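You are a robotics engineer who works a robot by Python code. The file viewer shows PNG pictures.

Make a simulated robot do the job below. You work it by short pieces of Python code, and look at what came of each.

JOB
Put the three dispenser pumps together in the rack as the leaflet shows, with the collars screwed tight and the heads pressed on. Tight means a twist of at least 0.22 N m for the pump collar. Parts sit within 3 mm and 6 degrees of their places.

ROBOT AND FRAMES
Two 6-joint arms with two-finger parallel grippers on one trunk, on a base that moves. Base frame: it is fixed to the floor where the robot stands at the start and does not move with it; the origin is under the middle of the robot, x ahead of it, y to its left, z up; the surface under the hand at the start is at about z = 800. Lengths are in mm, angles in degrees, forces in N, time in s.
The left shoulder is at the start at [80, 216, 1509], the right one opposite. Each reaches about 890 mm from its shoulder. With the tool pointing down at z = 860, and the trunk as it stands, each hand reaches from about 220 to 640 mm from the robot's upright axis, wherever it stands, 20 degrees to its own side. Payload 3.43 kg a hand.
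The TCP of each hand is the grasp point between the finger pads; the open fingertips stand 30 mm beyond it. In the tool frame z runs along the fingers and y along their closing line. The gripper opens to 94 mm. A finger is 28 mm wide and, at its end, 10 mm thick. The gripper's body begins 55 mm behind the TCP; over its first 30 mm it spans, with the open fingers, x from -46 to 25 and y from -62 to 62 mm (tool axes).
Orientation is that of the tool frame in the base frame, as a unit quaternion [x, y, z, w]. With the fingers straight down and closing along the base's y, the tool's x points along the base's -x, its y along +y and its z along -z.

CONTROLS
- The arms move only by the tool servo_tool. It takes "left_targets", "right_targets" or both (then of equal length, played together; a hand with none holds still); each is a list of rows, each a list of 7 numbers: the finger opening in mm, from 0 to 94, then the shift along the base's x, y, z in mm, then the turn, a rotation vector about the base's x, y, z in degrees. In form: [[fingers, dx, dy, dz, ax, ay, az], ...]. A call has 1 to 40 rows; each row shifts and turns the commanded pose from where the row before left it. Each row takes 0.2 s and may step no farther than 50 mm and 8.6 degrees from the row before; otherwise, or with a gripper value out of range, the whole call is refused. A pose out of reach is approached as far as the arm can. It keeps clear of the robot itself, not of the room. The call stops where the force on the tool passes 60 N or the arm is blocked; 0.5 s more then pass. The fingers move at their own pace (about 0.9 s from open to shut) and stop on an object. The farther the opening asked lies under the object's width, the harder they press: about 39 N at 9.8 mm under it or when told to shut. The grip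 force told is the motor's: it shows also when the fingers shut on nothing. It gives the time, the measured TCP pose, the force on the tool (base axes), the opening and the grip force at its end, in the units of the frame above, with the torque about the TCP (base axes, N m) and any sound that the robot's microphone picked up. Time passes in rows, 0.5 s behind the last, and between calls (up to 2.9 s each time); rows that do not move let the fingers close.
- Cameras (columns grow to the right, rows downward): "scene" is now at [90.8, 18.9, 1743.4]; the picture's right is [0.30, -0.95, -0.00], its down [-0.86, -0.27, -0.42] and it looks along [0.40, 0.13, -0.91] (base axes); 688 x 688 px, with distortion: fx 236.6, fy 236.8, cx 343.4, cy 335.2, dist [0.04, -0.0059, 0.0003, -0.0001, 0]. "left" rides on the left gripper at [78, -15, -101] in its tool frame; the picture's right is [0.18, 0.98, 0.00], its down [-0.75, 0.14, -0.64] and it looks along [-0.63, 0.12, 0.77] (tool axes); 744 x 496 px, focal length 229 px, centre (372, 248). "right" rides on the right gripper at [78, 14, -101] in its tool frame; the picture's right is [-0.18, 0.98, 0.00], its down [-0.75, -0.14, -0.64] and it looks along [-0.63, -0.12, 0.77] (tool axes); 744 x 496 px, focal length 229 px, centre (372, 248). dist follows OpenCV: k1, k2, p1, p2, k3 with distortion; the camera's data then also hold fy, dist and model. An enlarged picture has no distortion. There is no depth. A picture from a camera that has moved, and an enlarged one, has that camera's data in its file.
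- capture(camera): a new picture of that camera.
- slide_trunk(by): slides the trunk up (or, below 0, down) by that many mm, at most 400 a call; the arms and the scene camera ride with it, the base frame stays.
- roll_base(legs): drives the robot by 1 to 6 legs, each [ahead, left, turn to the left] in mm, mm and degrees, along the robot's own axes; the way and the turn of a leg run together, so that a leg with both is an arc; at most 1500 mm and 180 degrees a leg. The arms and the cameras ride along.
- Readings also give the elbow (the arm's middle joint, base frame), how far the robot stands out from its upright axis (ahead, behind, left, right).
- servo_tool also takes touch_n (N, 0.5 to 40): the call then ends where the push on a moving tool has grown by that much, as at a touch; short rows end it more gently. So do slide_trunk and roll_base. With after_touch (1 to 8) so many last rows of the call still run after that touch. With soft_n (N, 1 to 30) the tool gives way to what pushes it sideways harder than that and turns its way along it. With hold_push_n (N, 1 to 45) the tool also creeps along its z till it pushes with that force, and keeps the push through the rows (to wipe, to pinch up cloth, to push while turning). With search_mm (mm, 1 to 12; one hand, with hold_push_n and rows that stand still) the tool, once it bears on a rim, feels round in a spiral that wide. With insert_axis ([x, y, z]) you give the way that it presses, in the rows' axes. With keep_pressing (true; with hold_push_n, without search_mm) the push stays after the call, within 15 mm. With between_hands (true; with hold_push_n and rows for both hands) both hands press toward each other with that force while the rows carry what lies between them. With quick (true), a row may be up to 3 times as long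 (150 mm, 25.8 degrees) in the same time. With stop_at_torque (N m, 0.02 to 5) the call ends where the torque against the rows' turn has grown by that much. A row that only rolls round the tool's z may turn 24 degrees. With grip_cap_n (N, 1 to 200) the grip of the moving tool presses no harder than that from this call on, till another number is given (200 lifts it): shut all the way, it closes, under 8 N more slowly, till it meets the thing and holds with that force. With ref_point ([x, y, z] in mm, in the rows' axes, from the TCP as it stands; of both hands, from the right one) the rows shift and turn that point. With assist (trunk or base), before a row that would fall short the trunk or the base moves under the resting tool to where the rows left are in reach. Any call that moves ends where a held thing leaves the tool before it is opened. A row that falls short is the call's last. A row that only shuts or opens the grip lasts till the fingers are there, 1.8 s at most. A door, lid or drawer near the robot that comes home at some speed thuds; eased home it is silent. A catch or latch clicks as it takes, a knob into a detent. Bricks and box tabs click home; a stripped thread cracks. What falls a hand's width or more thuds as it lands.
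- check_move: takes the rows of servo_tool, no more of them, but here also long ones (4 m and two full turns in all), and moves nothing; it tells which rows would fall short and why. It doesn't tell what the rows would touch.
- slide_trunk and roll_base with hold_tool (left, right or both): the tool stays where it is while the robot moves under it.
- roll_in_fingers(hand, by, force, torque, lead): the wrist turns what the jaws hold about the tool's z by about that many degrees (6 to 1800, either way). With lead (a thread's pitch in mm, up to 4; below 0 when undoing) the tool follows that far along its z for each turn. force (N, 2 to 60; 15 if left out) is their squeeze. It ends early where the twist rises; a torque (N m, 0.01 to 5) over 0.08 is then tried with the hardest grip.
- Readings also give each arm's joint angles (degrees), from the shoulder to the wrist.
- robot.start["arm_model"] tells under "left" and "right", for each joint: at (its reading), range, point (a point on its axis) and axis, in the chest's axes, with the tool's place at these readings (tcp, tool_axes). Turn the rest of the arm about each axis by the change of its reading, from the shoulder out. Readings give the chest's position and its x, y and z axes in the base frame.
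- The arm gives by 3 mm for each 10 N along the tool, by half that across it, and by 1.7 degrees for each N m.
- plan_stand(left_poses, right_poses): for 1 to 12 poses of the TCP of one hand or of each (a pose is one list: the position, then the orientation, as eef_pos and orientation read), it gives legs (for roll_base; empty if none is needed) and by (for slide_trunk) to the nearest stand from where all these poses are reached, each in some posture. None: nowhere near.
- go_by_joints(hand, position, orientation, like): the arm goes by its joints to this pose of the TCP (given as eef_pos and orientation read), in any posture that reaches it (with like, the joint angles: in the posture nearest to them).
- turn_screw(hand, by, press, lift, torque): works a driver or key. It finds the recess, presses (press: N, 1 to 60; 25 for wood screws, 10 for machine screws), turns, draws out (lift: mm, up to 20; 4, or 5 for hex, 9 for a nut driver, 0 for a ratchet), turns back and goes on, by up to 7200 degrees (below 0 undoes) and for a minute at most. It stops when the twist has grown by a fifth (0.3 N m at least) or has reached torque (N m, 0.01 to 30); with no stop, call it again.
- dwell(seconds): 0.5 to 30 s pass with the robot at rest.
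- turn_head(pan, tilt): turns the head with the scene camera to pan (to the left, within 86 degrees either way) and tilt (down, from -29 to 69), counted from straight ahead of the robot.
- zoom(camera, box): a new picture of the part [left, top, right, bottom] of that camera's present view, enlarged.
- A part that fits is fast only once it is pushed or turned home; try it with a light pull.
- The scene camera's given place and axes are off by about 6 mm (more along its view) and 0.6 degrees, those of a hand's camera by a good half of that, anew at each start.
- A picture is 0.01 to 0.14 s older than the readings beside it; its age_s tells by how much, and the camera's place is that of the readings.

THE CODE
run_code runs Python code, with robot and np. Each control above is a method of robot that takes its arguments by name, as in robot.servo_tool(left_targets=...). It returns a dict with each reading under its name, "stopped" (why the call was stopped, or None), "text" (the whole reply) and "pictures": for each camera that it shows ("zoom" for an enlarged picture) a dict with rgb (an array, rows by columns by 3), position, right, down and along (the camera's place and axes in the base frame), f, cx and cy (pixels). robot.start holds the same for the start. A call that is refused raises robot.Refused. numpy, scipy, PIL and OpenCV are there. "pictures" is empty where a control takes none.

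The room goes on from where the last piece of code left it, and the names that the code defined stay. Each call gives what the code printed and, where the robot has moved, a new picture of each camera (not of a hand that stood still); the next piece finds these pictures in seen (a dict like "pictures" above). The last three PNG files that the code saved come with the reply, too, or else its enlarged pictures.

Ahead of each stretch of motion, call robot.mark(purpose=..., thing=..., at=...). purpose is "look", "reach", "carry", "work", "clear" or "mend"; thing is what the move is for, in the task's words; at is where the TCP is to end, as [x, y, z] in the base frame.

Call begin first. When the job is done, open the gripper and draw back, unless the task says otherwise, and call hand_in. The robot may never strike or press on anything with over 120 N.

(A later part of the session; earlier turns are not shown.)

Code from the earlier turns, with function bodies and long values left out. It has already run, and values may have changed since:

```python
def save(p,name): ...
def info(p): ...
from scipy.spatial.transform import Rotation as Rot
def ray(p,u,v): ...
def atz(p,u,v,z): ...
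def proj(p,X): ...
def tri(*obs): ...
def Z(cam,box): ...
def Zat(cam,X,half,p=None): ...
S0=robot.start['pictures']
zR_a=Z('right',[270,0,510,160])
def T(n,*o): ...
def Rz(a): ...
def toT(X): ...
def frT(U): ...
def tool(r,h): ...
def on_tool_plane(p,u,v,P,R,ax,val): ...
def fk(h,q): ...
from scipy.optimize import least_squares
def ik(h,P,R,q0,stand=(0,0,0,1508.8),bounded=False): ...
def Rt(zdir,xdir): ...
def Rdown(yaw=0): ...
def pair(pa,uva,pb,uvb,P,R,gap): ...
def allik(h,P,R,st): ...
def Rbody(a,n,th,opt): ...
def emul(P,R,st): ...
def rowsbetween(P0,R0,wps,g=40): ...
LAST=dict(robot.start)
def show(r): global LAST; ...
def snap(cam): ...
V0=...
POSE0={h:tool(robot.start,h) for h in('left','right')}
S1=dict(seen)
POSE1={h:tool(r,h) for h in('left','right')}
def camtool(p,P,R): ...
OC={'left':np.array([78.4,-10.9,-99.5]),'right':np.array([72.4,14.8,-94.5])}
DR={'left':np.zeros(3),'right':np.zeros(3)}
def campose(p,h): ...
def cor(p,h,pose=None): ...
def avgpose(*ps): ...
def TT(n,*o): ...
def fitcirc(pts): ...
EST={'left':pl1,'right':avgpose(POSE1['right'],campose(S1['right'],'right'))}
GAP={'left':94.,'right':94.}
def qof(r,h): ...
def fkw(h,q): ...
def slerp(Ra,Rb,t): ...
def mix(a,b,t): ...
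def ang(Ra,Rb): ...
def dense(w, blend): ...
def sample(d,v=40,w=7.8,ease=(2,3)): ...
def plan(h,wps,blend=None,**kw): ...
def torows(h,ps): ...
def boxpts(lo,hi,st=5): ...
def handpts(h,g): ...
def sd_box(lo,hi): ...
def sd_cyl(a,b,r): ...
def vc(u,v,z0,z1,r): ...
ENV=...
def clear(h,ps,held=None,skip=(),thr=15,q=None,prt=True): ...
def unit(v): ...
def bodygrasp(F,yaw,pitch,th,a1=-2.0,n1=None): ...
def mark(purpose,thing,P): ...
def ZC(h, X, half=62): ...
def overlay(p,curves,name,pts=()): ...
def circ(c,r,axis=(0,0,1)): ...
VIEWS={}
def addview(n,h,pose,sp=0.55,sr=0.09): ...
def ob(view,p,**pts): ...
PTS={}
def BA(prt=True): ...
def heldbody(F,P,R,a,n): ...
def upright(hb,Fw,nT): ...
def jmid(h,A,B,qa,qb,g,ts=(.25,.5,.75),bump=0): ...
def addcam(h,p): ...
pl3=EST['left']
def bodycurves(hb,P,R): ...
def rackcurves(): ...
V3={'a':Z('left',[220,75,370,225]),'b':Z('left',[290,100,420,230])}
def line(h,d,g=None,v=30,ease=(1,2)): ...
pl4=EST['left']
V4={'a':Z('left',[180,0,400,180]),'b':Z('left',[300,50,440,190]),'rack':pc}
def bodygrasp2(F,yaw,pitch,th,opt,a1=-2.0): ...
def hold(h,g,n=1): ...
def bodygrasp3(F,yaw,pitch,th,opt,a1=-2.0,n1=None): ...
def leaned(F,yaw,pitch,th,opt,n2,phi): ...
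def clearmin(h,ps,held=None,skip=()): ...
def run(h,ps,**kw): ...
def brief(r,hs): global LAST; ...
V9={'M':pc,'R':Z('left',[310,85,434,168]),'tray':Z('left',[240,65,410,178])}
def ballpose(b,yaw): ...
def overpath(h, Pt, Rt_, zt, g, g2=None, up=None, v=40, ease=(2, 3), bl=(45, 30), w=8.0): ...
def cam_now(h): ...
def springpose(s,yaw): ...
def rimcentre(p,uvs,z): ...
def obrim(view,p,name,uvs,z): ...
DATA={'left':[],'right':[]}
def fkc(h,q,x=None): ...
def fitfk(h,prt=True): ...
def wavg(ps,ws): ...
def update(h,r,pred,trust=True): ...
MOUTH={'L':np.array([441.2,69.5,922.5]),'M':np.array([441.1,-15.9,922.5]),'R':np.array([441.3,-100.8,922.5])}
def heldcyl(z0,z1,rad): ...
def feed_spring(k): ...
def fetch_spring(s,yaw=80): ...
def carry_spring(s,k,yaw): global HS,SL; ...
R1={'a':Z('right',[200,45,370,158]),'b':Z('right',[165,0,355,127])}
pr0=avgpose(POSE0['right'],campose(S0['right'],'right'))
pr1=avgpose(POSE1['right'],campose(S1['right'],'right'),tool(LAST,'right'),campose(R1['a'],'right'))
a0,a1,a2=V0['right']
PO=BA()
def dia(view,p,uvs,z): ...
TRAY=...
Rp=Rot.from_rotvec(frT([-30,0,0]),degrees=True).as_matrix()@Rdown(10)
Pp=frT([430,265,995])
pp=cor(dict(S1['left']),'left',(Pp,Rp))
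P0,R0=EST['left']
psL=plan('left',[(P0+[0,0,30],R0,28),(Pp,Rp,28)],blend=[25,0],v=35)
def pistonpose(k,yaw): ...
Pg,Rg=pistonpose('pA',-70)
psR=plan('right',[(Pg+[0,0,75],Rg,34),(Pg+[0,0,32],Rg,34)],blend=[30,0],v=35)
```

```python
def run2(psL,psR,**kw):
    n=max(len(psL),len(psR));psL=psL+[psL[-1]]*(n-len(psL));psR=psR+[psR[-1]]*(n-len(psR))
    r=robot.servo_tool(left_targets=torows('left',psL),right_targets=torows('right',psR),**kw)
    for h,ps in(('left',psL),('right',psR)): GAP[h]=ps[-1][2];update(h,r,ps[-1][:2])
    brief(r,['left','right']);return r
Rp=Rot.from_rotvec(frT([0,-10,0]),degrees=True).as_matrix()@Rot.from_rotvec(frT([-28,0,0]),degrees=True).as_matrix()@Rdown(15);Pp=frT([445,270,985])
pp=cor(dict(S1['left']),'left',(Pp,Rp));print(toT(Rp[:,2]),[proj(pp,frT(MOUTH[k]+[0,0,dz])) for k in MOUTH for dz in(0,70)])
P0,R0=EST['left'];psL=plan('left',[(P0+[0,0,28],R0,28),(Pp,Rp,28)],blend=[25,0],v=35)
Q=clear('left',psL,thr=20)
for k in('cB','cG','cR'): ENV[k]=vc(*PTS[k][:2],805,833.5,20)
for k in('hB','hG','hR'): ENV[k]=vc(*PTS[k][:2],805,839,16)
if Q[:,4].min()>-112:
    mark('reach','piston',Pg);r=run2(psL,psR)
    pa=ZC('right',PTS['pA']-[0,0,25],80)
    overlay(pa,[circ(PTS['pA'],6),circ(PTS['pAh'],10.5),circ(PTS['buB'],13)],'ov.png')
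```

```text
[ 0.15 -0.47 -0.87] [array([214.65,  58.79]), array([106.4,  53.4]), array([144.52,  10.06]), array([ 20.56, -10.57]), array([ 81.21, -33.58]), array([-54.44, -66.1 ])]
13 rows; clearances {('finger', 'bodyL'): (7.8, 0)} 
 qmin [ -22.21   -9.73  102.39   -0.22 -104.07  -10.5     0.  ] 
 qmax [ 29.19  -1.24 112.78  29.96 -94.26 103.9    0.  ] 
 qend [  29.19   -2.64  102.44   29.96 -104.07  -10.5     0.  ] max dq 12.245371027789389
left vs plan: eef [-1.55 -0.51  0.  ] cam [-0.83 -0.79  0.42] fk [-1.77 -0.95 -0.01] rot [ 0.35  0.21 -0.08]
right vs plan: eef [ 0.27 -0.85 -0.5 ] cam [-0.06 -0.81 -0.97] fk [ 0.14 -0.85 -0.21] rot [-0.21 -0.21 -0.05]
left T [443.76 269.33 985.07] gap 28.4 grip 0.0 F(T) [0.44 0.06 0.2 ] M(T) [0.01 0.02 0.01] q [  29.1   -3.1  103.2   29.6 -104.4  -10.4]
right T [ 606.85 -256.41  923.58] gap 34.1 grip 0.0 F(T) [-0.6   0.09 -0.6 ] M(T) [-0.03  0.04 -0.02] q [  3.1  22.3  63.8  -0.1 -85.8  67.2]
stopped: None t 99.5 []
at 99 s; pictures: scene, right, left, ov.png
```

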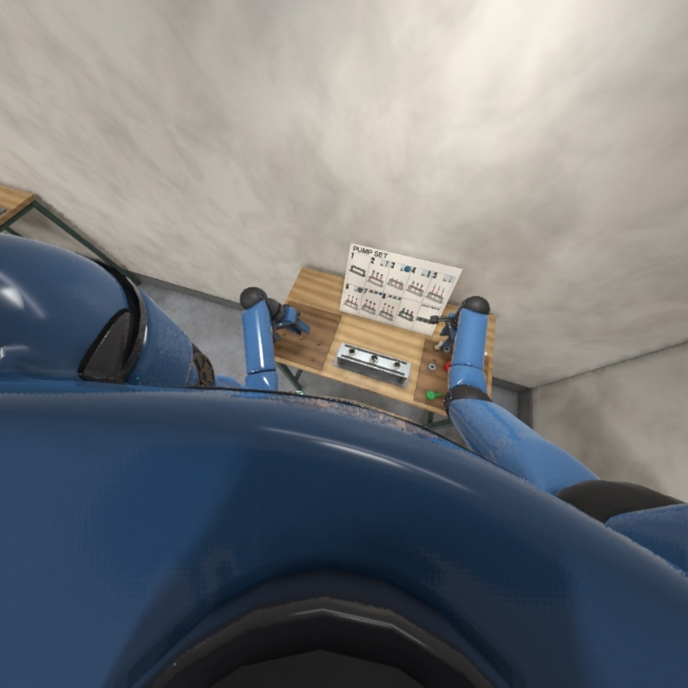

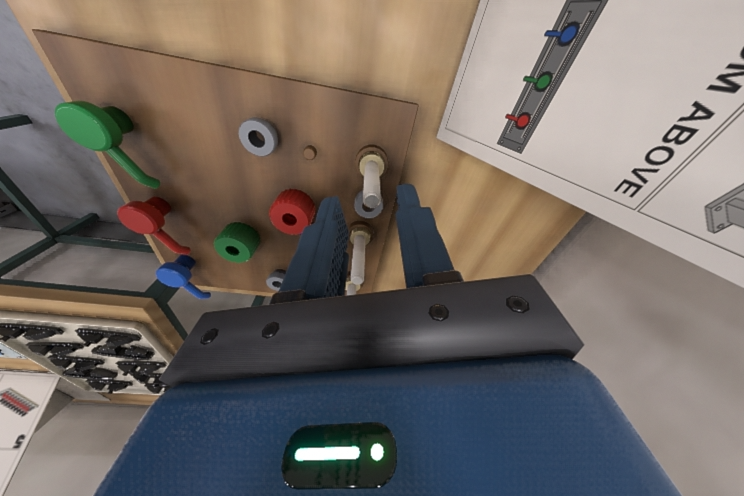

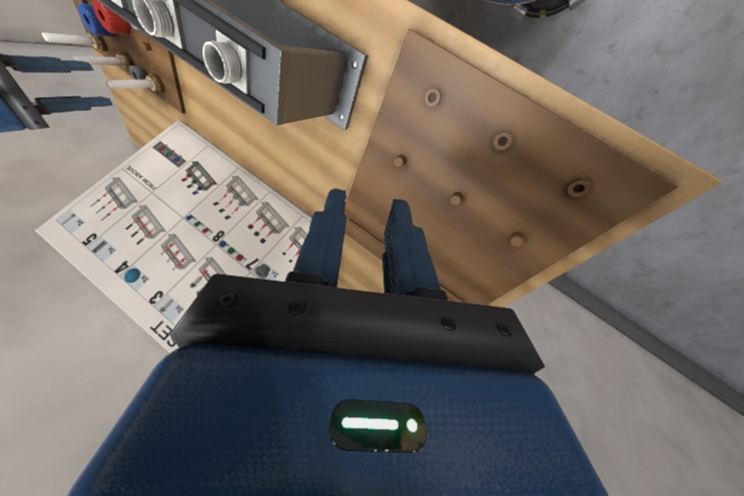

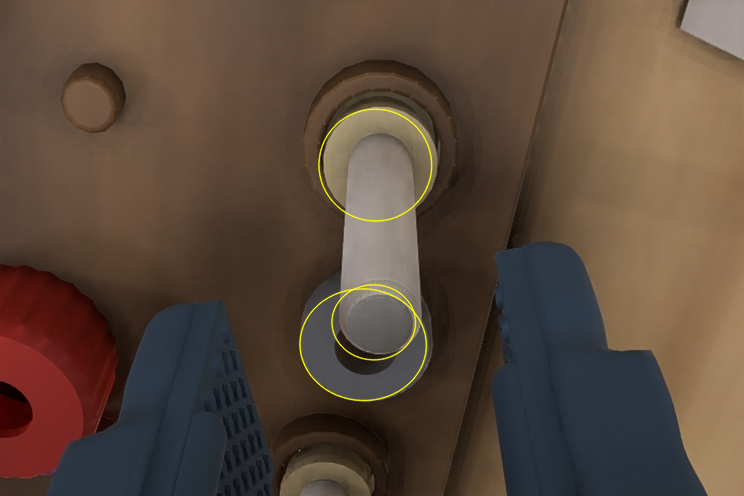

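```python
addview('r2','right',EST['right'],.45,.07)
R2={'p':pa,'h':Z('right',[40,90,340,310]),'l':Z('right',[440,0,690,167]),'g':Z('right',[45,85,205,195])}
save(R2['h'],'a.png');save(R2['l'],'b.png');save(R2['g'],'c.png')
```

```text
at 99 s; pictures: a.png, b.png, c.png
```

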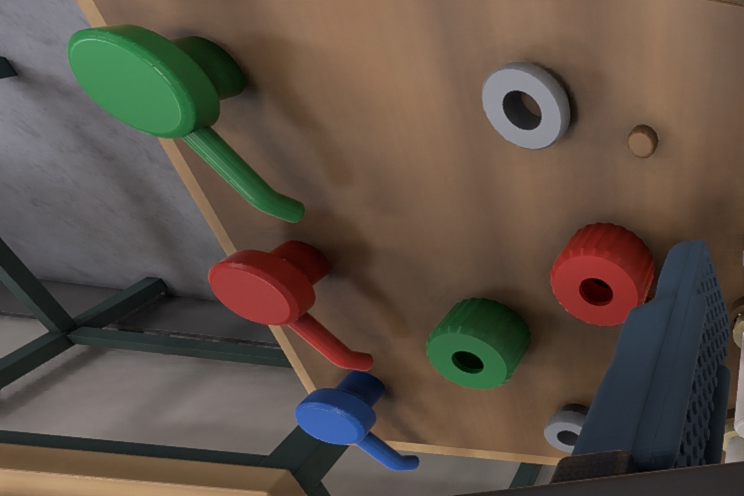

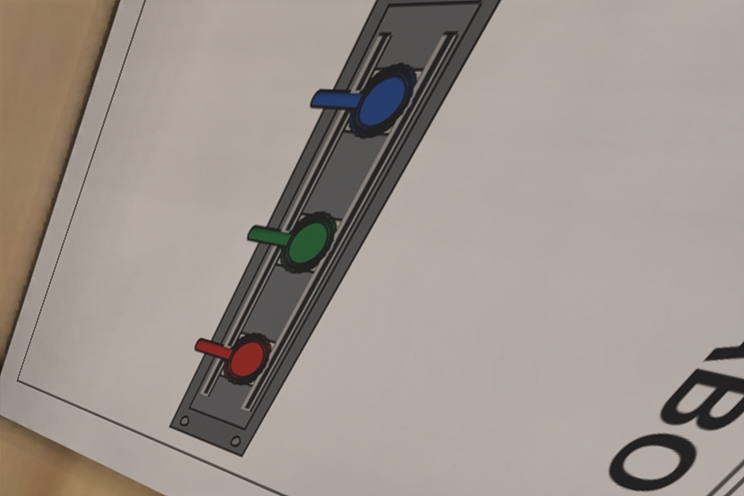

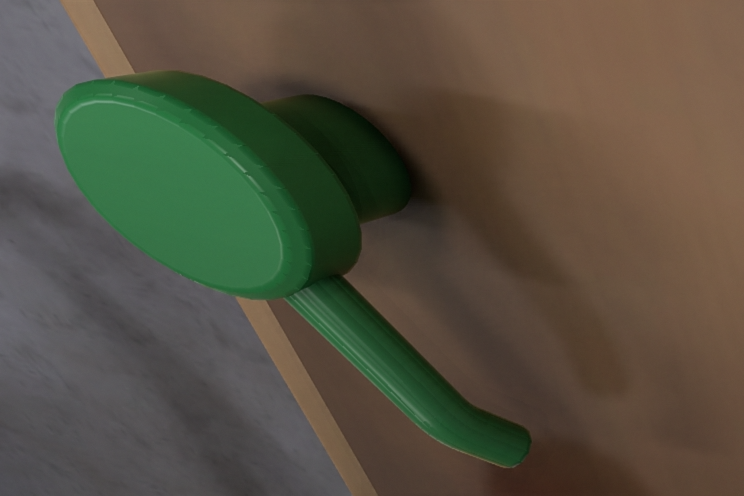

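```python
ob('r2',R2['p'],pA=(380,322),pAh=(380,163),peg1=(90,100))
ob('r2',R2['h'],buA=(522,110),cR=(596,291),cG=(467,362),hR=(251,293),hB=(328,422))
ob('r2',R2['g'],hG=(172,193))
PO=BA(False);print(OC['right'],DR['right'],toT(PO['r2'][0]-EST['right'][0]))
for n in('pA','pB','pC','pAh','buA','cR','cG','hG','hR','hB'): print(n,PTS[n])
EST['right']=PO['r2']
def grab_piston(k,yaw):
    Pg,Rg=pistonpose(k,yaw)
    ps=plan('right',[(Pg,Rg,28)],blend=[0],v=14,ease=(1,2))
    mark('reach','piston',Pg);return run('right',ps+[(Pg,Rg,28),(Pg,Rg,6)])
def carry_piston(k,dst,yaw,via):
    global PL,HP
    PL=toT(EST['right'][0])[2]-807.5;HP=np.vstack([heldcyl(10,PL-14,6),heldcyl(PL-14,PL,10.6)]);del ENV[k]
    P0,R0=EST['right'];Rt_=Rdown(yaw);Pt=frT(MOUTH[dst]+[0,0,PL+5])
    ps=plan('right',[(P0+[0,0,95],R0,6),(frT(via),slerp(R0,Rt_,.6),6),(Pt+[0,0,14],Rt_,6),(Pt,Rt_,6)],blend=[55,80,12,0],v=40,ease=(2,4))
    Q=clear('right',ps,held=HP,thr=20,skip=('s'+k,))
    assert clearmin('right',ps[2:-4],HP,skip=('s'+k,))>10 and Q[:,4].min()>-113.5
    mark('carry','piston',Pt-[0,0,32]);r=run('right',ps)
    P,R=EST['right'];pa=ZC('right',MOUTH[dst]+[0,0,12],62)
    overlay(pa,[circ(MOUTH[dst],r_) for r_ in(11.15,13)]+[circ(toT(P+R[:,2]*z),10.6) for z in(PL,PL-14.3)],'ov.png');save(pa,'a.png')
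    return pa
r=grab_piston('pA',-70)
if 10<r['right_finger_gap']<13:
    pa=carry_piston('pA','M',-78,[490,-90,1030])
    pl=ZC('right',MOUTH['L'],62);save(pl,'b.png')
```

```text
[ 73.28  14.7  -95.58] [ 0.05 -0.06 -0.08] [-0.2  -0.08 -0.04]
pA [ 607.33 -255.82  881.67]
pB [ 607.11 -335.44  881.99]
pC [ 607.32 -415.02  881.96]
pAh [ 607.4  -255.58  821.34]
buA [ 513.86 -247.15  825.05]
cR [ 536.95 -313.76  833.21]
cG [ 474.34 -364.06  833.35]
hG [ 398.33 -255.25  839.8 ]
hR [ 397.9  -334.7   838.58]
hB [ 397.85 -414.97  838.02]
right vs plan: eef [ 1.06  0.16 -0.2 ] cam [ 1.38 -0.37 -0.72] fk [ 0.66 -0.15 -0.21] rot [ 0.31  0.01 -0.04]
right T [ 608.24 -255.92  891.76] gap 10.7 grip 17.8 F(T) [-0.1   0.98  0.4 ] M(T) [0.02 0.   0.01] q [  3.2  24.4  54.6   0.3 -79.1  67. ]
stopped: None t 101.4 []
13 rows; clearances {('held', 'table'): (11.9, 0), ('held', 'trayR'): (6.2, 0), ('held', 'buB'): (12.6, 0), ('held', 'bodyM'): (4.5, 12)} 
 qmin [ -33.6     5.97   57.32    0.01 -110.89   67.02    0.  ] 
 qmax [  3.14  24.1  104.27   0.25 -81.45 111.76   0.  ] 
 qend [ -33.6     5.97  102.24    0.01 -108.21  111.76    0.  ] max dq 9.284396765213415
right vs plan: eef [-0.59  0.4   0.14] cam [-0.98  0.87  0.55] fk [-0.67  0.69  0.93] rot [0.05 0.09 0.11]
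right T [ 440.51  -15.36 1012.31] gap 10.7 grip 17.5 F(T) [ 0.6  -0.73 -0.6 ] M(T) [0.02 0.   0.01] q [ -33.8    5.8  102.8    0.1 -108.7  111.9]
stopped: None t 104.5 []
at 104 s; pictures: scene, right, ov.png, a.png, b.png
```

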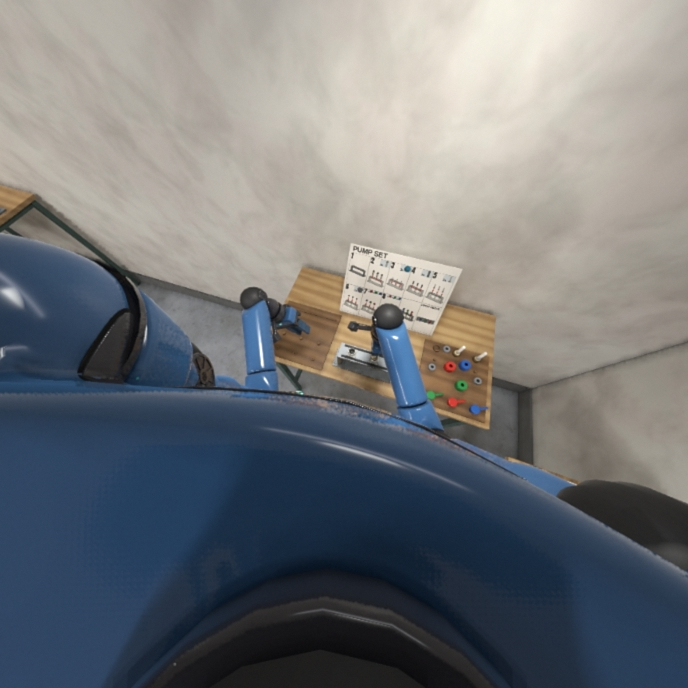

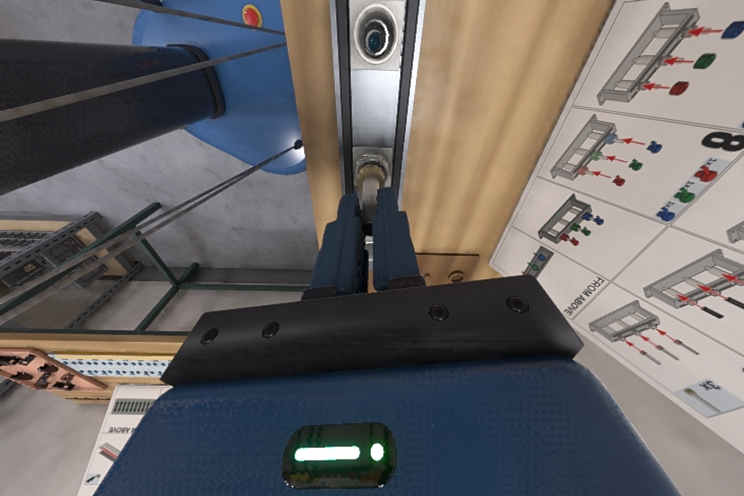

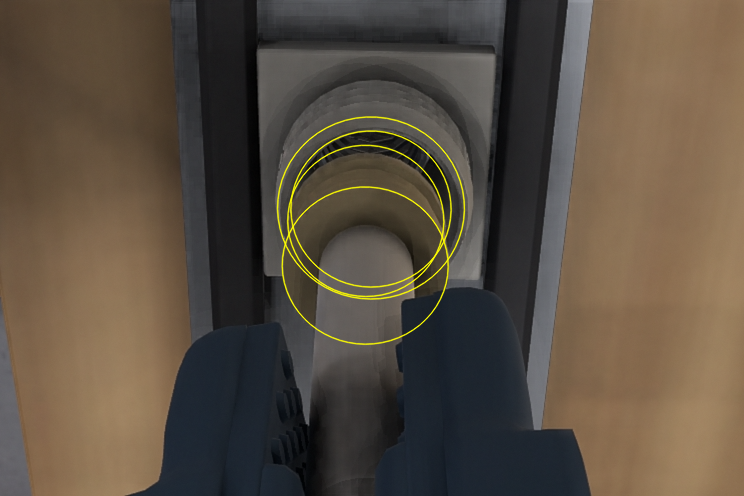

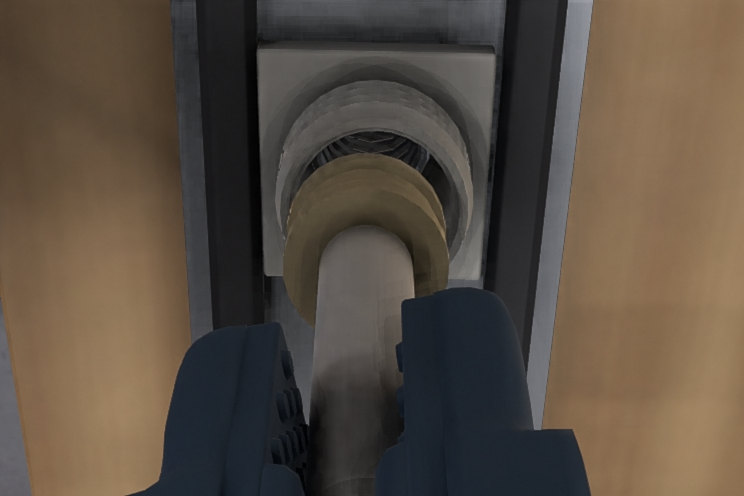

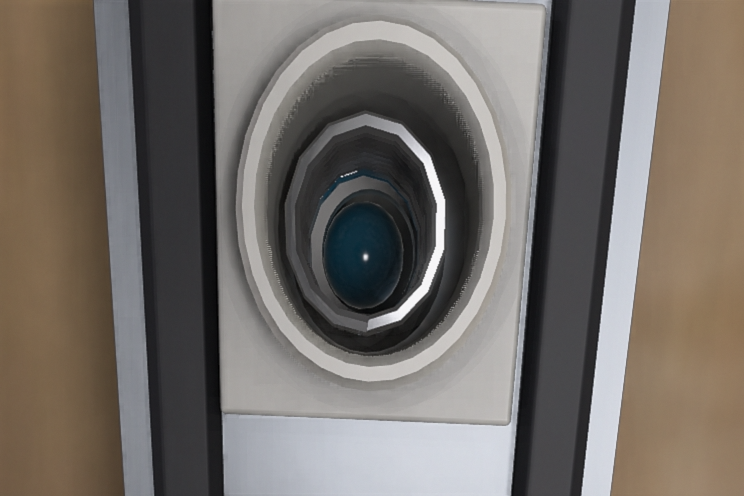

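```python
def feed_piston(k,off=(0,0),depth=28):
    P,R=EST['right'];foot=toT(P+R[:,2]*PL);d=np.r_[MOUTH[k][:2]+off-foot[:2],0];print('correct',d)
    P1=P+frT(d+[0,0,-2]);P2=P+frT(d+[0,0,MOUTH[k][2]-depth-foot[2]])
    ps=[(P1,R,6)]+[(P1+(P2-P1)*t,R,6) for t in np.linspace(0,1,9)[1:]]
    r=run('right',ps,touch_n=3)
    P,R=EST['right'];dep=MOUTH[k][2]-toT(P+R[:,2]*PL)[2];print('depth',dep);return dep
dep=feed_piston('M',(0.2,0))
save(ZC('right',MOUTH['M']+[0,0,12],62),'a.png')
```

```text
correct [ 0.9 -0.6  0. ]
right vs plan: eef [-0.37  1.12  2.34] cam [-0.87  0.39  1.5 ] fk [0.41 1.04 1.85] rot [-0.03  0.07  0.03]
right T [441.37 -15.21 980.3 ] gap 10.7 grip 18.1 F(T) [ 0.06 -0.13 -0.1 ] M(T) [-0.03 -0.02 -0.01] q [ -33.7    5.3   97.6    0.1 -103.   111.8]
stopped: None t 106.6 []
depth 26.463205930615004
at 107 s; pictures: scene, right, a.png
```

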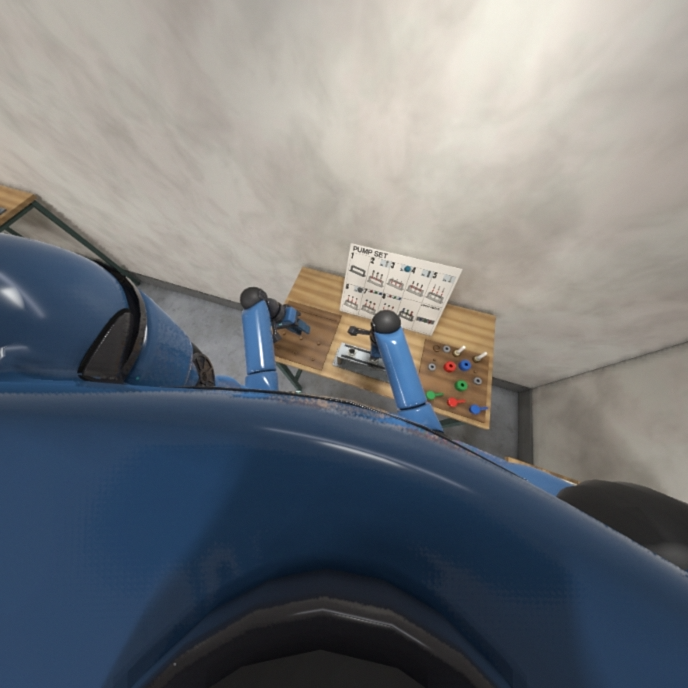

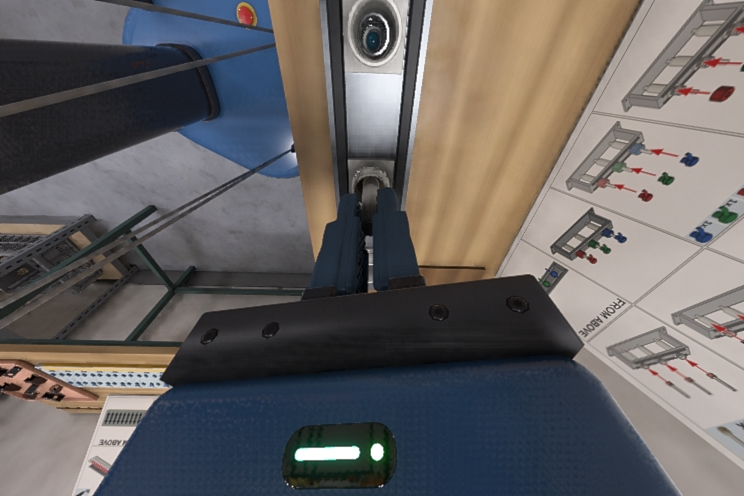

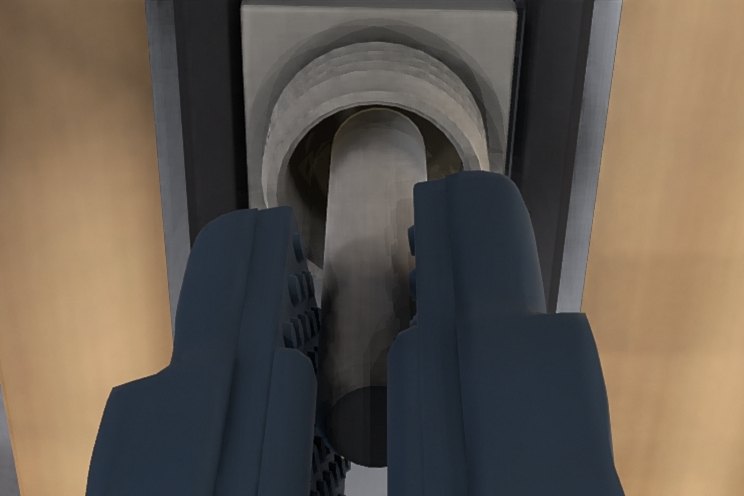

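```python
def release_piston(k):
    mark('clear','piston',EST['right'][0]);r=run('right',hold('right',28))
    ENV['stem'+k]=vc(*MOUTH[k][:2],900,972,7.5)
    return ZC('right',MOUTH[k]+[0,0,25],70)
def fetch_piston(k,yaw):
    Pg,Rg=pistonpose(k,yaw);P0,R0=EST['right']
    ps=plan('right',[(P0+[0,0,36],R0,28),(Pg+frT([-25,25,110]),Rg,28),(Pg+[0,0,40],Rg,28),(Pg,Rg,28)],blend=[14,70,15,0],v=42,ease=(2,3))
    Q=clear('right',ps,thr=14);m=clearmin('right',ps[3:],skip=(k,));print('clear',m);assert m>8 and Q[:,4].min()>-113.5
    mark('reach','piston',Pg);return run('right',ps+[(Pg,Rg,28),(Pg,Rg,6)])
pM=release_piston('M');addview('r3','right',EST['right'],.45,.07);R3={'M':pM,'L':ZC('right',MOUTH['L'],62)}
r=fetch_piston('pB',-45)
if 10<r['right_finger_gap']<13:
    pa=carry_piston('pB','L',-30,[505,-10,1032])
    save(pM,'b.png')
```

```text
right vs plan: eef [-0.11  0.41  0.4 ] cam [-0.66 -0.33 -0.34] fk [ 0.5   0.33 -0.25] rot [-0.01  0.02  0.  ]
right T [441.46 -15.05 980.2 ] gap 27.7 grip 0.0 F(T) [ 0.09 -0.03  1.4 ] M(T) [0.03 0.   0.  ] q [ -33.7    5.3   97.5    0.1 -102.9  111.8]
stopped: None t 107.4 []
14 rows; clearances {('finger', 'stemM'): (5.6, 1), ('finger', 'pB'): (8.1, 12)} 
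 qmin [ -33.63    5.6    50.14   -0.01 -108.98   32.97    0.  ] 
 qmax [ 12.19  27.08 103.11   0.1  -77.22 111.7    0.  ] 
 qend [ 12.19  27.08  50.14  -0.   -77.22  32.97   0.  ] max dq 10.971205795111231
clear 31.064801509163193
right vs plan: eef [ 1.38 -1.46 -2.1 ] cam [-0.25 -2.   -1.17] fk [ 0.31 -1.18 -1.45] rot [-0.12 -0.1  -0.04]
right T [ 607.45 -336.6   890.85] gap 10.5 grip 20.0 F(T) [ 0.22 -0.6   0.  ] M(T) [-0.01  0.    0.02] q [ 12.3  26.6  50.8  -0.1 -77.3  32.9]
stopped: None t 111.5 []
17 rows; clearances {('held', 'table'): (11.8, 0), ('held', 'trayR'): (6.1, 0), ('held', 'bodyL'): (4.5, 16)} 
 qmin [ -42.86   13.47   53.66   -0.08 -108.57   32.91    0.  ] 
 qmax [ 12.28  26.25  94.19   0.01 -79.81  73.02   0.  ] 
 qend [ -42.86   14.24   91.17    0.01 -105.42   73.02    0.  ] max dq 9.305072191192004
right vs plan: eef [-1.46  1.83  0.45] cam [-1.5   0.31 -0.38] fk [-1.33  1.58  0.3 ] rot [-0.06 -0.09  0.14]
right T [ 440.06   70.61 1011.  ] gap 10.5 grip 20.2 F(T) [-0.63  0.31 -0.1 ] M(T) [-0.03  0.02  0.  ] q [ -43.3   14.2   91.5   -0.1 -105.7   73.3]
stopped: None t 115.4 []
at 115 s; pictures: scene, right, ov.png, a.png, b.png
```

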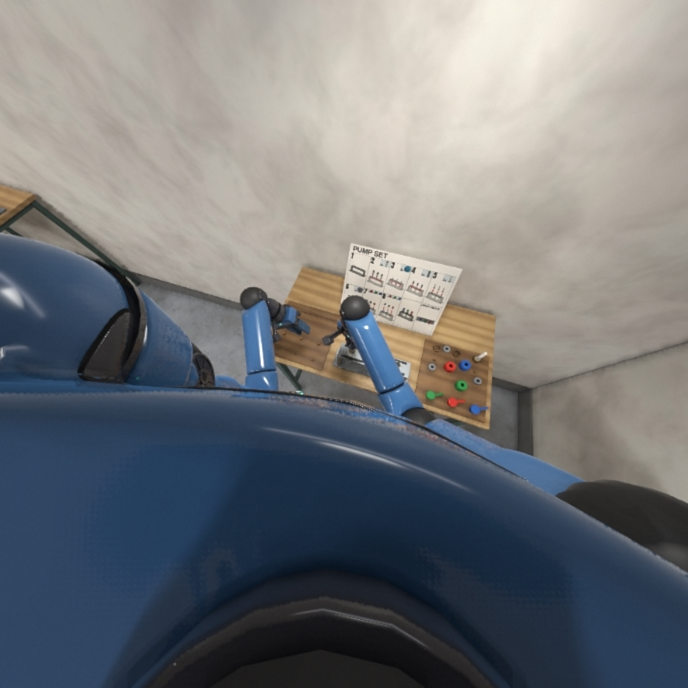

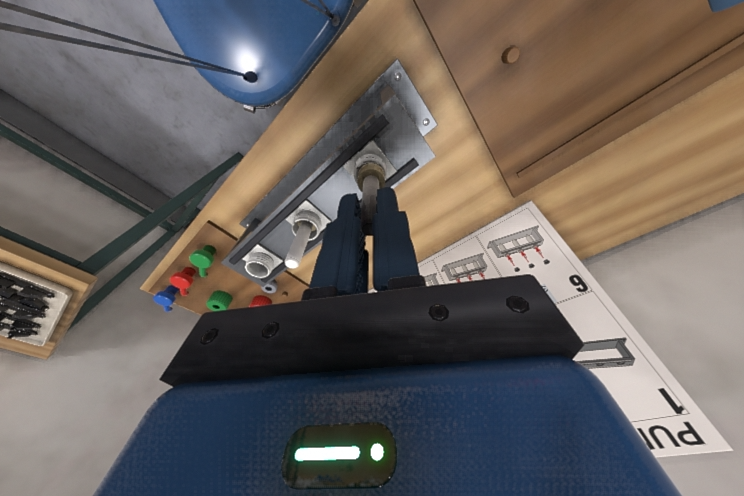

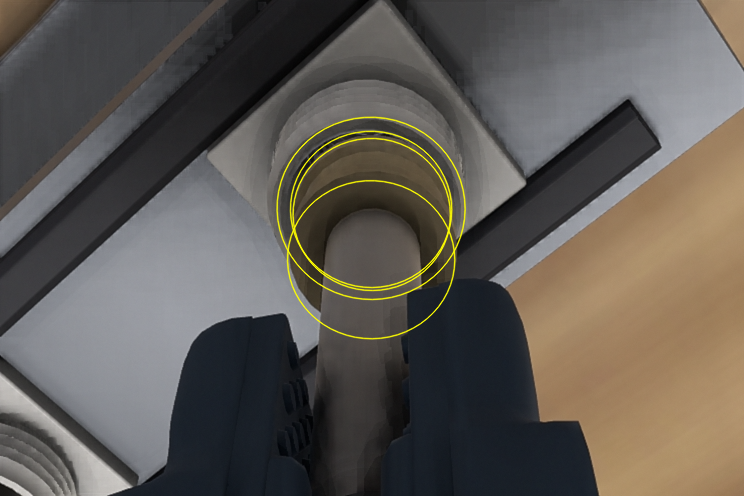

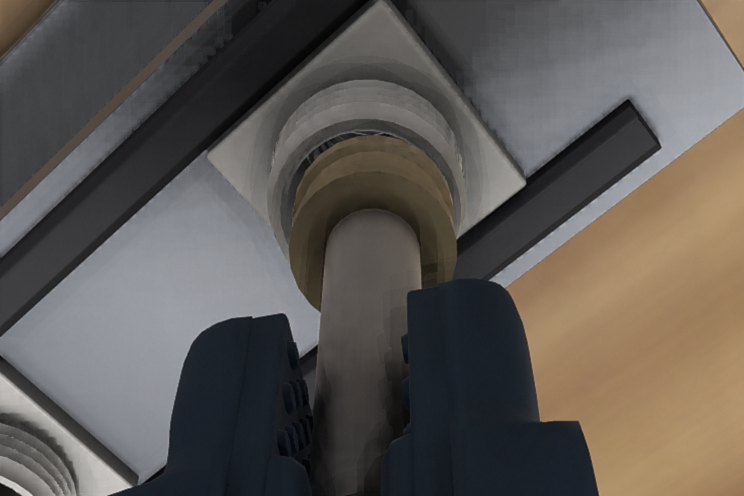

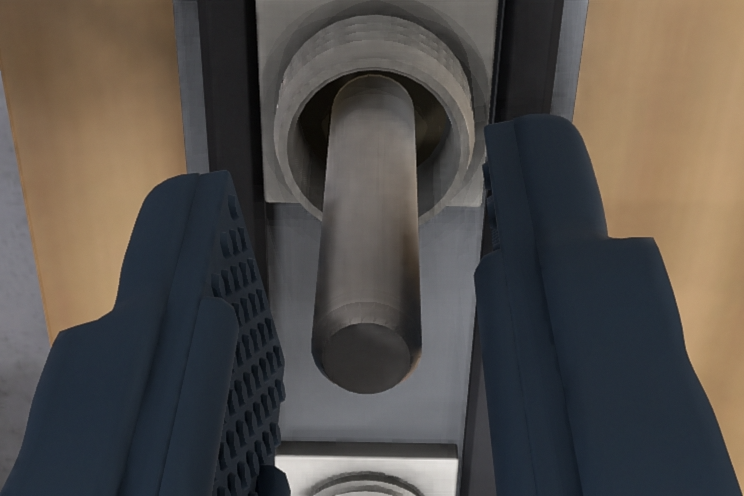

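```python
def fitfixed(p,uvs,z,rad):
    X=np.array([toT(atz(p,u,v,z))[:2] for u,v in uvs]);s=least_squares(lambda c:np.linalg.norm(X-c,axis=1)-rad,X.mean(0)+0.01)
    return s.x,np.abs(s.fun).max()
addview('r4','right',EST['right'],.45,.07);R4={'M':ZC('right',MOUTH['M']+[0,0,25],62)}
P,R=EST['right'];zf=toT(P+R[:,2]*PL);print('axis foot',zf)
c1,e1=fitfixed(pa,[(290,255),(457,258),(373,171),(312,197),(435,197),(305,298)],zf[2]+14.3,10.6)
c2,e2=fitfixed(pa,[(365,130),(286,205),(306,156),(425,153),(449,200)],922.5,11.15)
c3,e3=fitfixed(pa,[(366,117),(273,205),(461,200),(298,145),(436,145)],922.5,13.05)
print(c1,e1,c2,e2,c3,e3)
save(R4['M'],'a.png')
```

```text
axis foot [440.17  70.53 927.65]
[439.56  71.51] 0.0732321703667278 [440.79  69.3 ] 0.16487226360100138 [440.91  69.14] 0.06541737154530658
at 115 s; pictures: a.png
```

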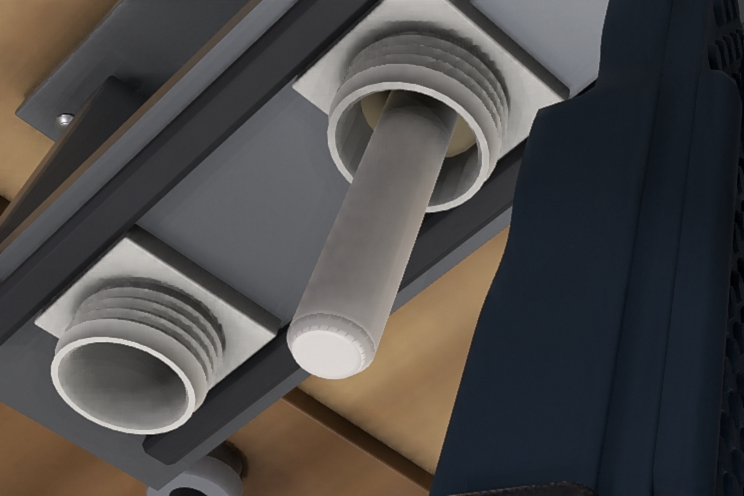

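```python
dep=feed_piston('L',(0.25,-1.25))
if dep>20:
    pL=release_piston('L');addview('r5','right',EST['right'],.45,.07);R5={'L':pL,'M':ZC('right',MOUTH['M']+[0,0,25],62)}
    Pg,Rg=pistonpose('pC',-15);P0,R0=EST['right']
    ps=plan('right',[(P0+[0,0,38],R0,28),(frT([520,-40,1022]),slerp(R0,Rg,.3),28),(Pg+frT([-15,25,105]),Rg,28),(Pg+[0,0,40],Rg,28),(Pg,Rg,28)],blend=[14,60,70,15,0],v=44,ease=(2,3))
    Q=clear('right',ps,thr=14);m=clearmin('right',ps[3:],skip=('pC',));print('clear',m);assert m>8 and Q[:,4].min()>-113.5
    mark('reach','piston',Pg);r=run('right',ps+[(Pg,Rg,28),(Pg,Rg,6)])
    if 10<r['right_finger_gap']<13:
        pa=carry_piston('pC','R',-5,[490,-200,1028])
        save(pL,'b.png')
```

```text
correct [ 1.28 -2.28  0.  ]
right vs plan: eef [ 2.42 -0.75 -0.01] cam [ 1.13 -0.08  1.  ] fk [ 1.24 -0.22  0.39] rot [ 0.01  0.02 -0.03]
right T [442.55  68.08 979.37] gap 10.5 grip 20.1 F(T) [-0.6   0.09  0.5 ] M(T) [-0.04  0.03  0.02] q [ -42.8   13.6   86.6   -0.1 -100.2   72.9]
stopped: stopped in row 9 (right hand): the force on the tool changed by as much as was asked; the commanded pose now lies on the row's line, as far along as the tool got t 118.0 []
depth 26.474409408050747
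right vs plan: eef [ 1.46 -0.37 -0.77] cam [0.14 0.27 0.23] fk [-0.21 -0.19 -0.52] rot [-0.06  0.06 -0.01]
right T [442.75  67.97 979.04] gap 27.7 grip 0.0 F(T) [-0.44 -0.7   0.1 ] M(T) [ 0.01  0.01 -0.01] q [ -42.8   13.6   86.5   -0.1 -100.2   72.9]
stopped: None t 118.8 []
17 rows; clearances {('finger', 'stemL'): (5.0, 1), ('finger', 'pC'): (8.4, 16)} 
 qmin [ -42.62   12.93   39.5    -0.07 -107.22   -5.6     0.  ] 
 qmax [ 20.76  33.26  93.82  -0.01 -72.77  72.67   0.  ] 
 qend [ 20.76  33.26  39.5   -0.01 -72.77  -5.6    0.  ] max dq 11.697355450690246
clear 36.53987598720075
right vs plan: eef [ 0.98 -0.82  1.4 ] cam [ 0.79 -0.89  1.86] fk [ 1.6  -1.41  1.92] rot [ 0.23  0.01 -0.08]
right T [ 608.36 -415.97  893.57] gap 10.8 grip 20.9 F(T) [-0.57  0.5   0.  ] M(T) [ 0.   -0.02  0.01] q [ 21.   32.9  40.7   0.2 -73.7  -5.8]
stopped: None t 123.2 []
15 rows; clearances {('held', 'table'): (11.7, 0), ('held', 'trayR'): (6.0, 0), ('held', 'bodyR'): (4.5, 14)} 
 qmin [ -21.88   -0.09   44.31    0.01 -112.12   -5.7     0.  ] 
 qmax [ 20.88  32.06 111.48   0.17 -76.44  27.04   0.  ] 
 qend [ -21.88   -0.09  109.7     0.01 -109.62   27.04    0.  ] max dq 10.832173863478658
right vs plan: eef [-2.49  2.13 -1.27] cam [-1.49  0.39 -1.46] fk [-1.67  1.16 -1.4 ] rot [-0.02 -0.04 -0.2 ]
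right T [ 439.49  -99.6  1012.18] gap 10.7 grip 20.9 F(T) [ 0.22  0.03 -0.3 ] M(T) [-0.03  0.03 -0.02] q [ -22.3   -0.5  110.1    0.  -109.6   27.7]
stopped: None t 126.7 []
at 127 s; pictures: scene, right, ov.png, a.png, b.png
```

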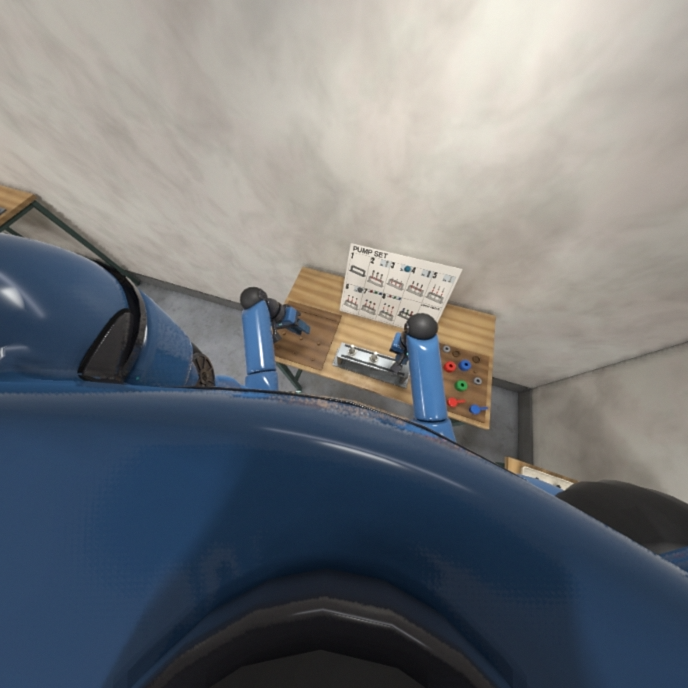

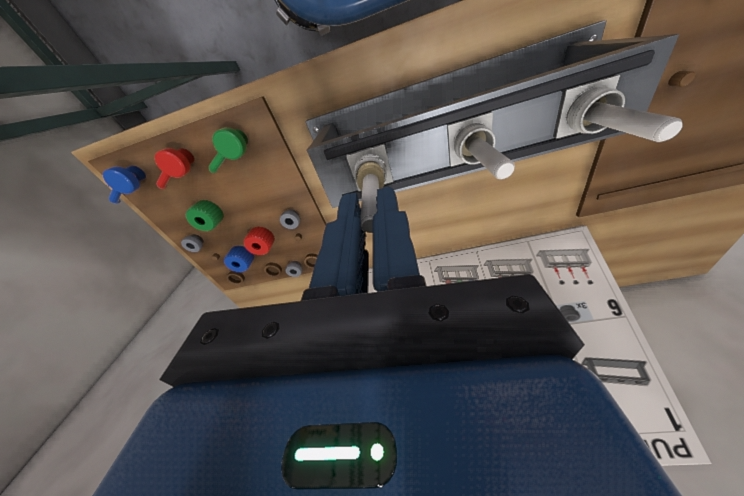

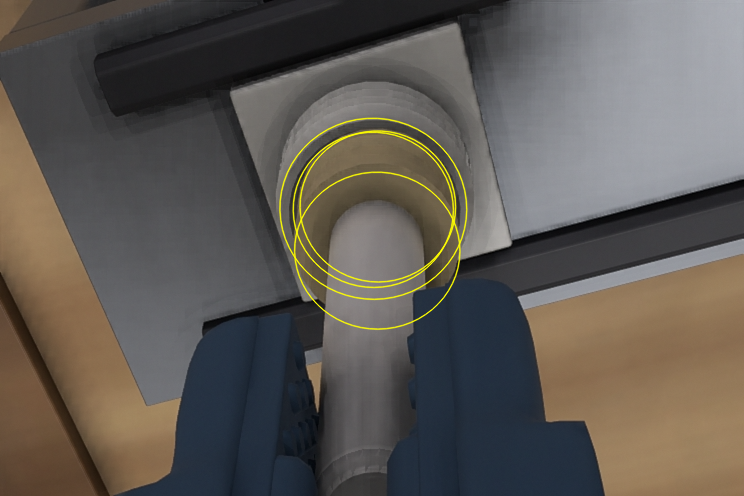

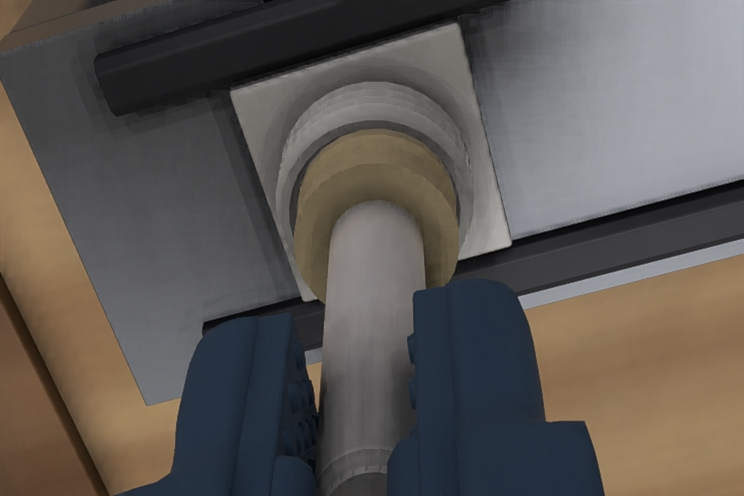

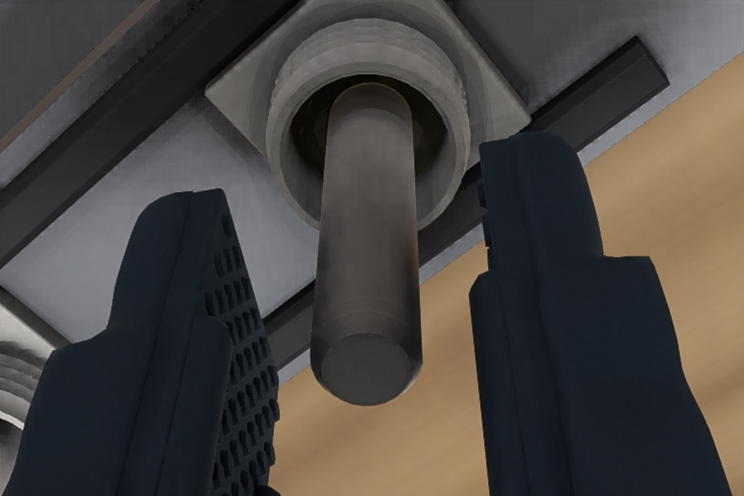

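```python
addview('r6','right',EST['right'],.45,.07);R6={'M':ZC('right',MOUTH['M']+[0,0,25],62),'L':ZC('right',MOUTH['L']+[0,0,25],80),'t':Z('right',[95,115,335,295])}
P,R=EST['right'];zf=toT(P+R[:,2]*PL);print('axis foot',zf)
c1,e1=fitfixed(pa,[(294,243),(459,245),(377,163),(318,187),(437,187),(309,287)],zf[2]+14.3,10.6)
c2,e2=fitfixed(pa,[(372,121),(289,200),(312,145),(432,145)],922.5,11.15)
print(c1,e1,c2,e2)
c3=(c2+MOUTH['R'][:2])/2
off=zf[:2]+(c3-c1)-MOUTH['R'][:2];print('off',off)
dep=feed_piston('R',off,depth=26.5)
if dep>20:
    pR=release_piston('R');addview('r7','right',EST['right'],.45,.07);R7={'R':pR,'M':ZC('right',MOUTH['M']+[0,0,25],70)}
    save(pR,'a.png');save(R6['M'],'b.png');save(R6['L'],'c.png')
```

```text
axis foot [439.56 -99.63 926.12]
[438.51 -99.31] 0.11180443190981038 [ 439.73 -100.62] 0.2368767973135082
off [ 0.26 -0.23]
correct [ 2.01 -1.4   0.  ]
right vs plan: eef [ 1.05 -1.33  0.53] cam [ 0.62 -1.68  0.3 ] fk [ 0.48 -1.08  0.16] rot [ 0.02  0.08 -0.02]
right T [ 442.02 -102.04  982.29] gap 10.7 grip 20.7 F(T) [0.12 0.7  0.5 ] M(T) [ 0.03  0.01 -0.02] q [ -21.8   -1.1  105.3    0.  -104.3   27.2]
stopped: None t 128.9 []
depth 26.274604381225572
right vs plan: eef [ 0.62 -0.33  0.01] cam [ 0.28 -0.62 -0.25] fk [ 0.25 -0.57 -0.62] rot [ 0.01  0.04 -0.06]
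right T [ 442.3  -102.47  981.97] gap 27.7 grip 0.1 F(T) [0.95 0.   1.  ] M(T) [0.01 0.01 0.  ] q [ -21.7   -1.1  105.2    0.  -104.2   27.2]
stopped: None t 129.4 []
at 129 s; pictures: scene, right, a.png, b.png, c.png
```

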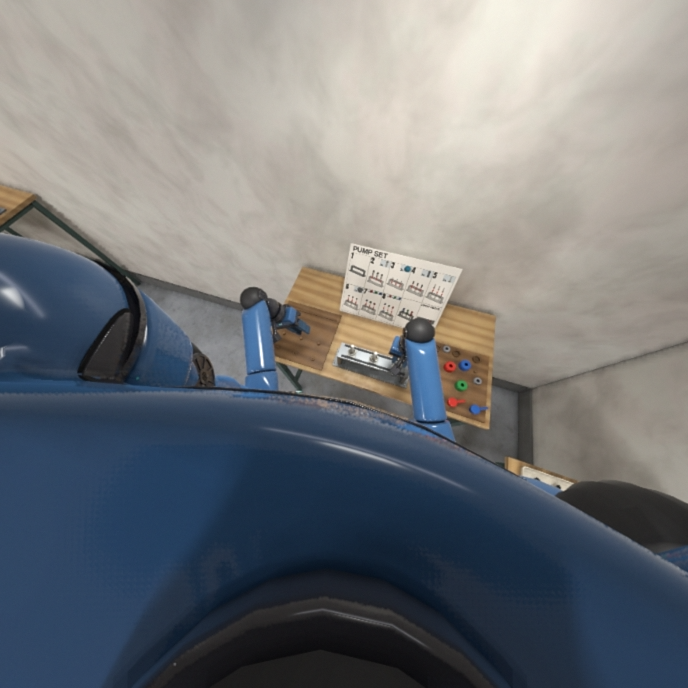

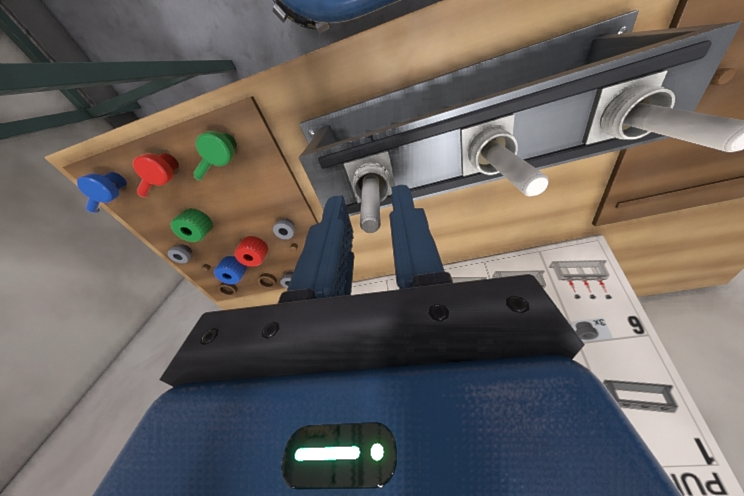

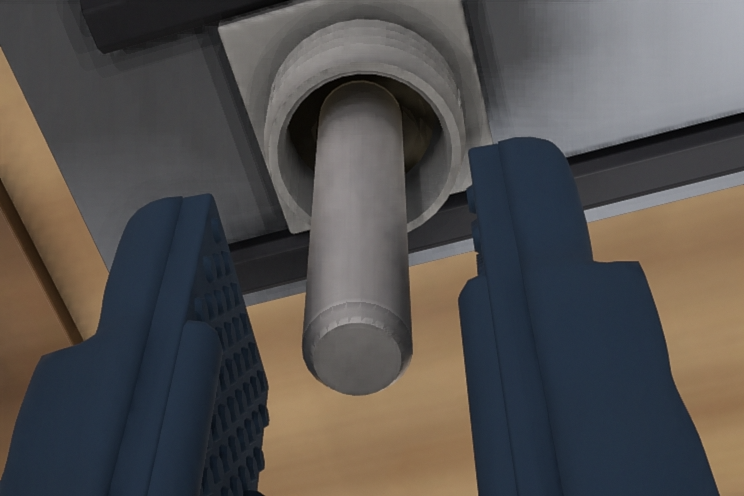

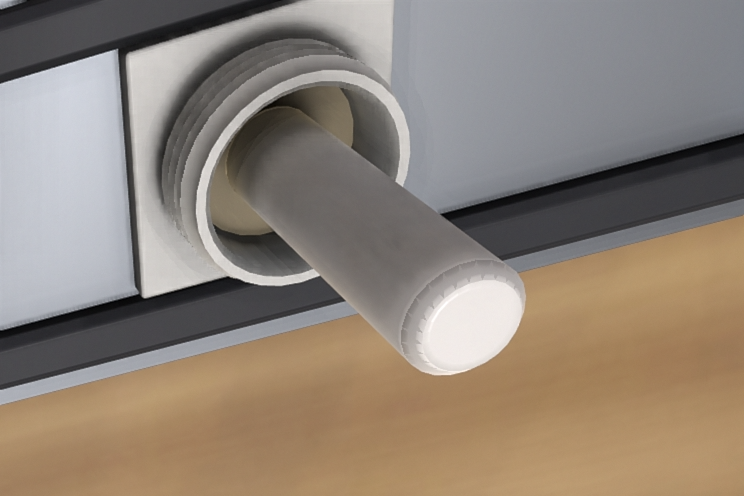

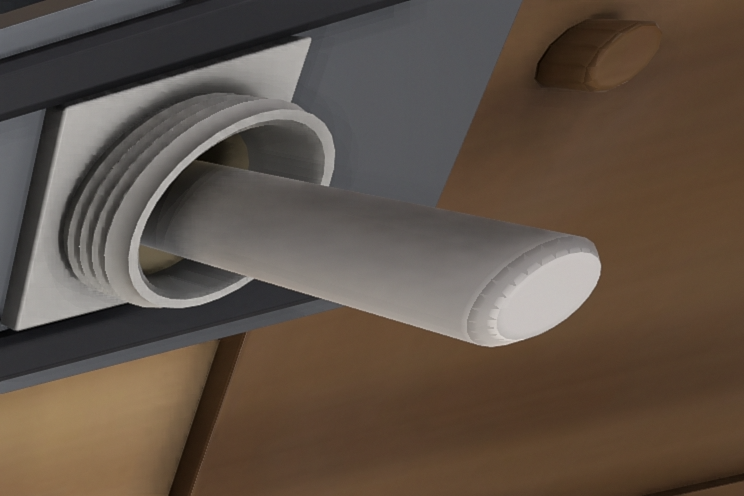

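```python
def obfix(view,p,name,uvs,z,rad):
    q=cor(p,VIEWS[view][0],VIEWS[view][1]);c,e=fitfixed(q,uvs,z,rad);print(view,name,c,round(e,2));ob(view,p,**{name:tuple(proj(q,frT([*c,z])))})
ob('r3',R3['M'],sM=(366,359));ob('r4',R4['M'],sM=(329,354));ob('r5',R5['L'],sL=(366,369));ob('r6',R6['M'],sM=(473,325));ob('r6',R6['L'],sL=(549,296));ob('r7',R7['R'],sR=(358,359))
obfix('r3',R3['M'],'mM',[(372,70),(289,142),(461,140)],922.5,11.15)
obfix('r3',R3['L'],'mL',[],922.5,13) if False else None
obfix('r4',R4['M'],'mM',[(329,140),(492,165),(395,82)],922.5,13.05)
obfix('r4',R4['M'],'mR0',[(52,370),(196,400),(100,337),(143,434)],922.5,13.05)
obfix('r5',R5['L'],'mL2',[(368,75),(280,152),(456,150)],922.5,11.15)
obfix('r6',R6['M'],'mM',[(197,200),(409,150),(330,69),(278,286)],922.5,13.05)
obfix('r6',R6['L'],'mL2',[(130,255),(335,160),(283,107),(172,308)],922.5,13.05)
obfix('r7',R7['R'],'mR2',[(363,73),(278,150),(448,150)],922.5,11.15)
addview('lp','left',EST['left'],.45,.07);LP=Z('left',[105,0,265,107]);save(LP,'a.png');save(R5['M'],'b.png');save(R7['M'],'c.png')
```

```text
r3 mM [441.22 -14.99] 0.63
r4 mM [441.37 -15.19] 0.2
r4 mR0 [ 441.66 -100.93] 0.1
r5 mL2 [440.95  69.03] 0.65
r6 mM [441.42 -14.99] 0.21
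r6 mL2 [441.19  69.55] 0.3
r7 mR2 [ 440.55 -101.54] 0.41
at 129 s; pictures: a.png, b.png, c.png
```

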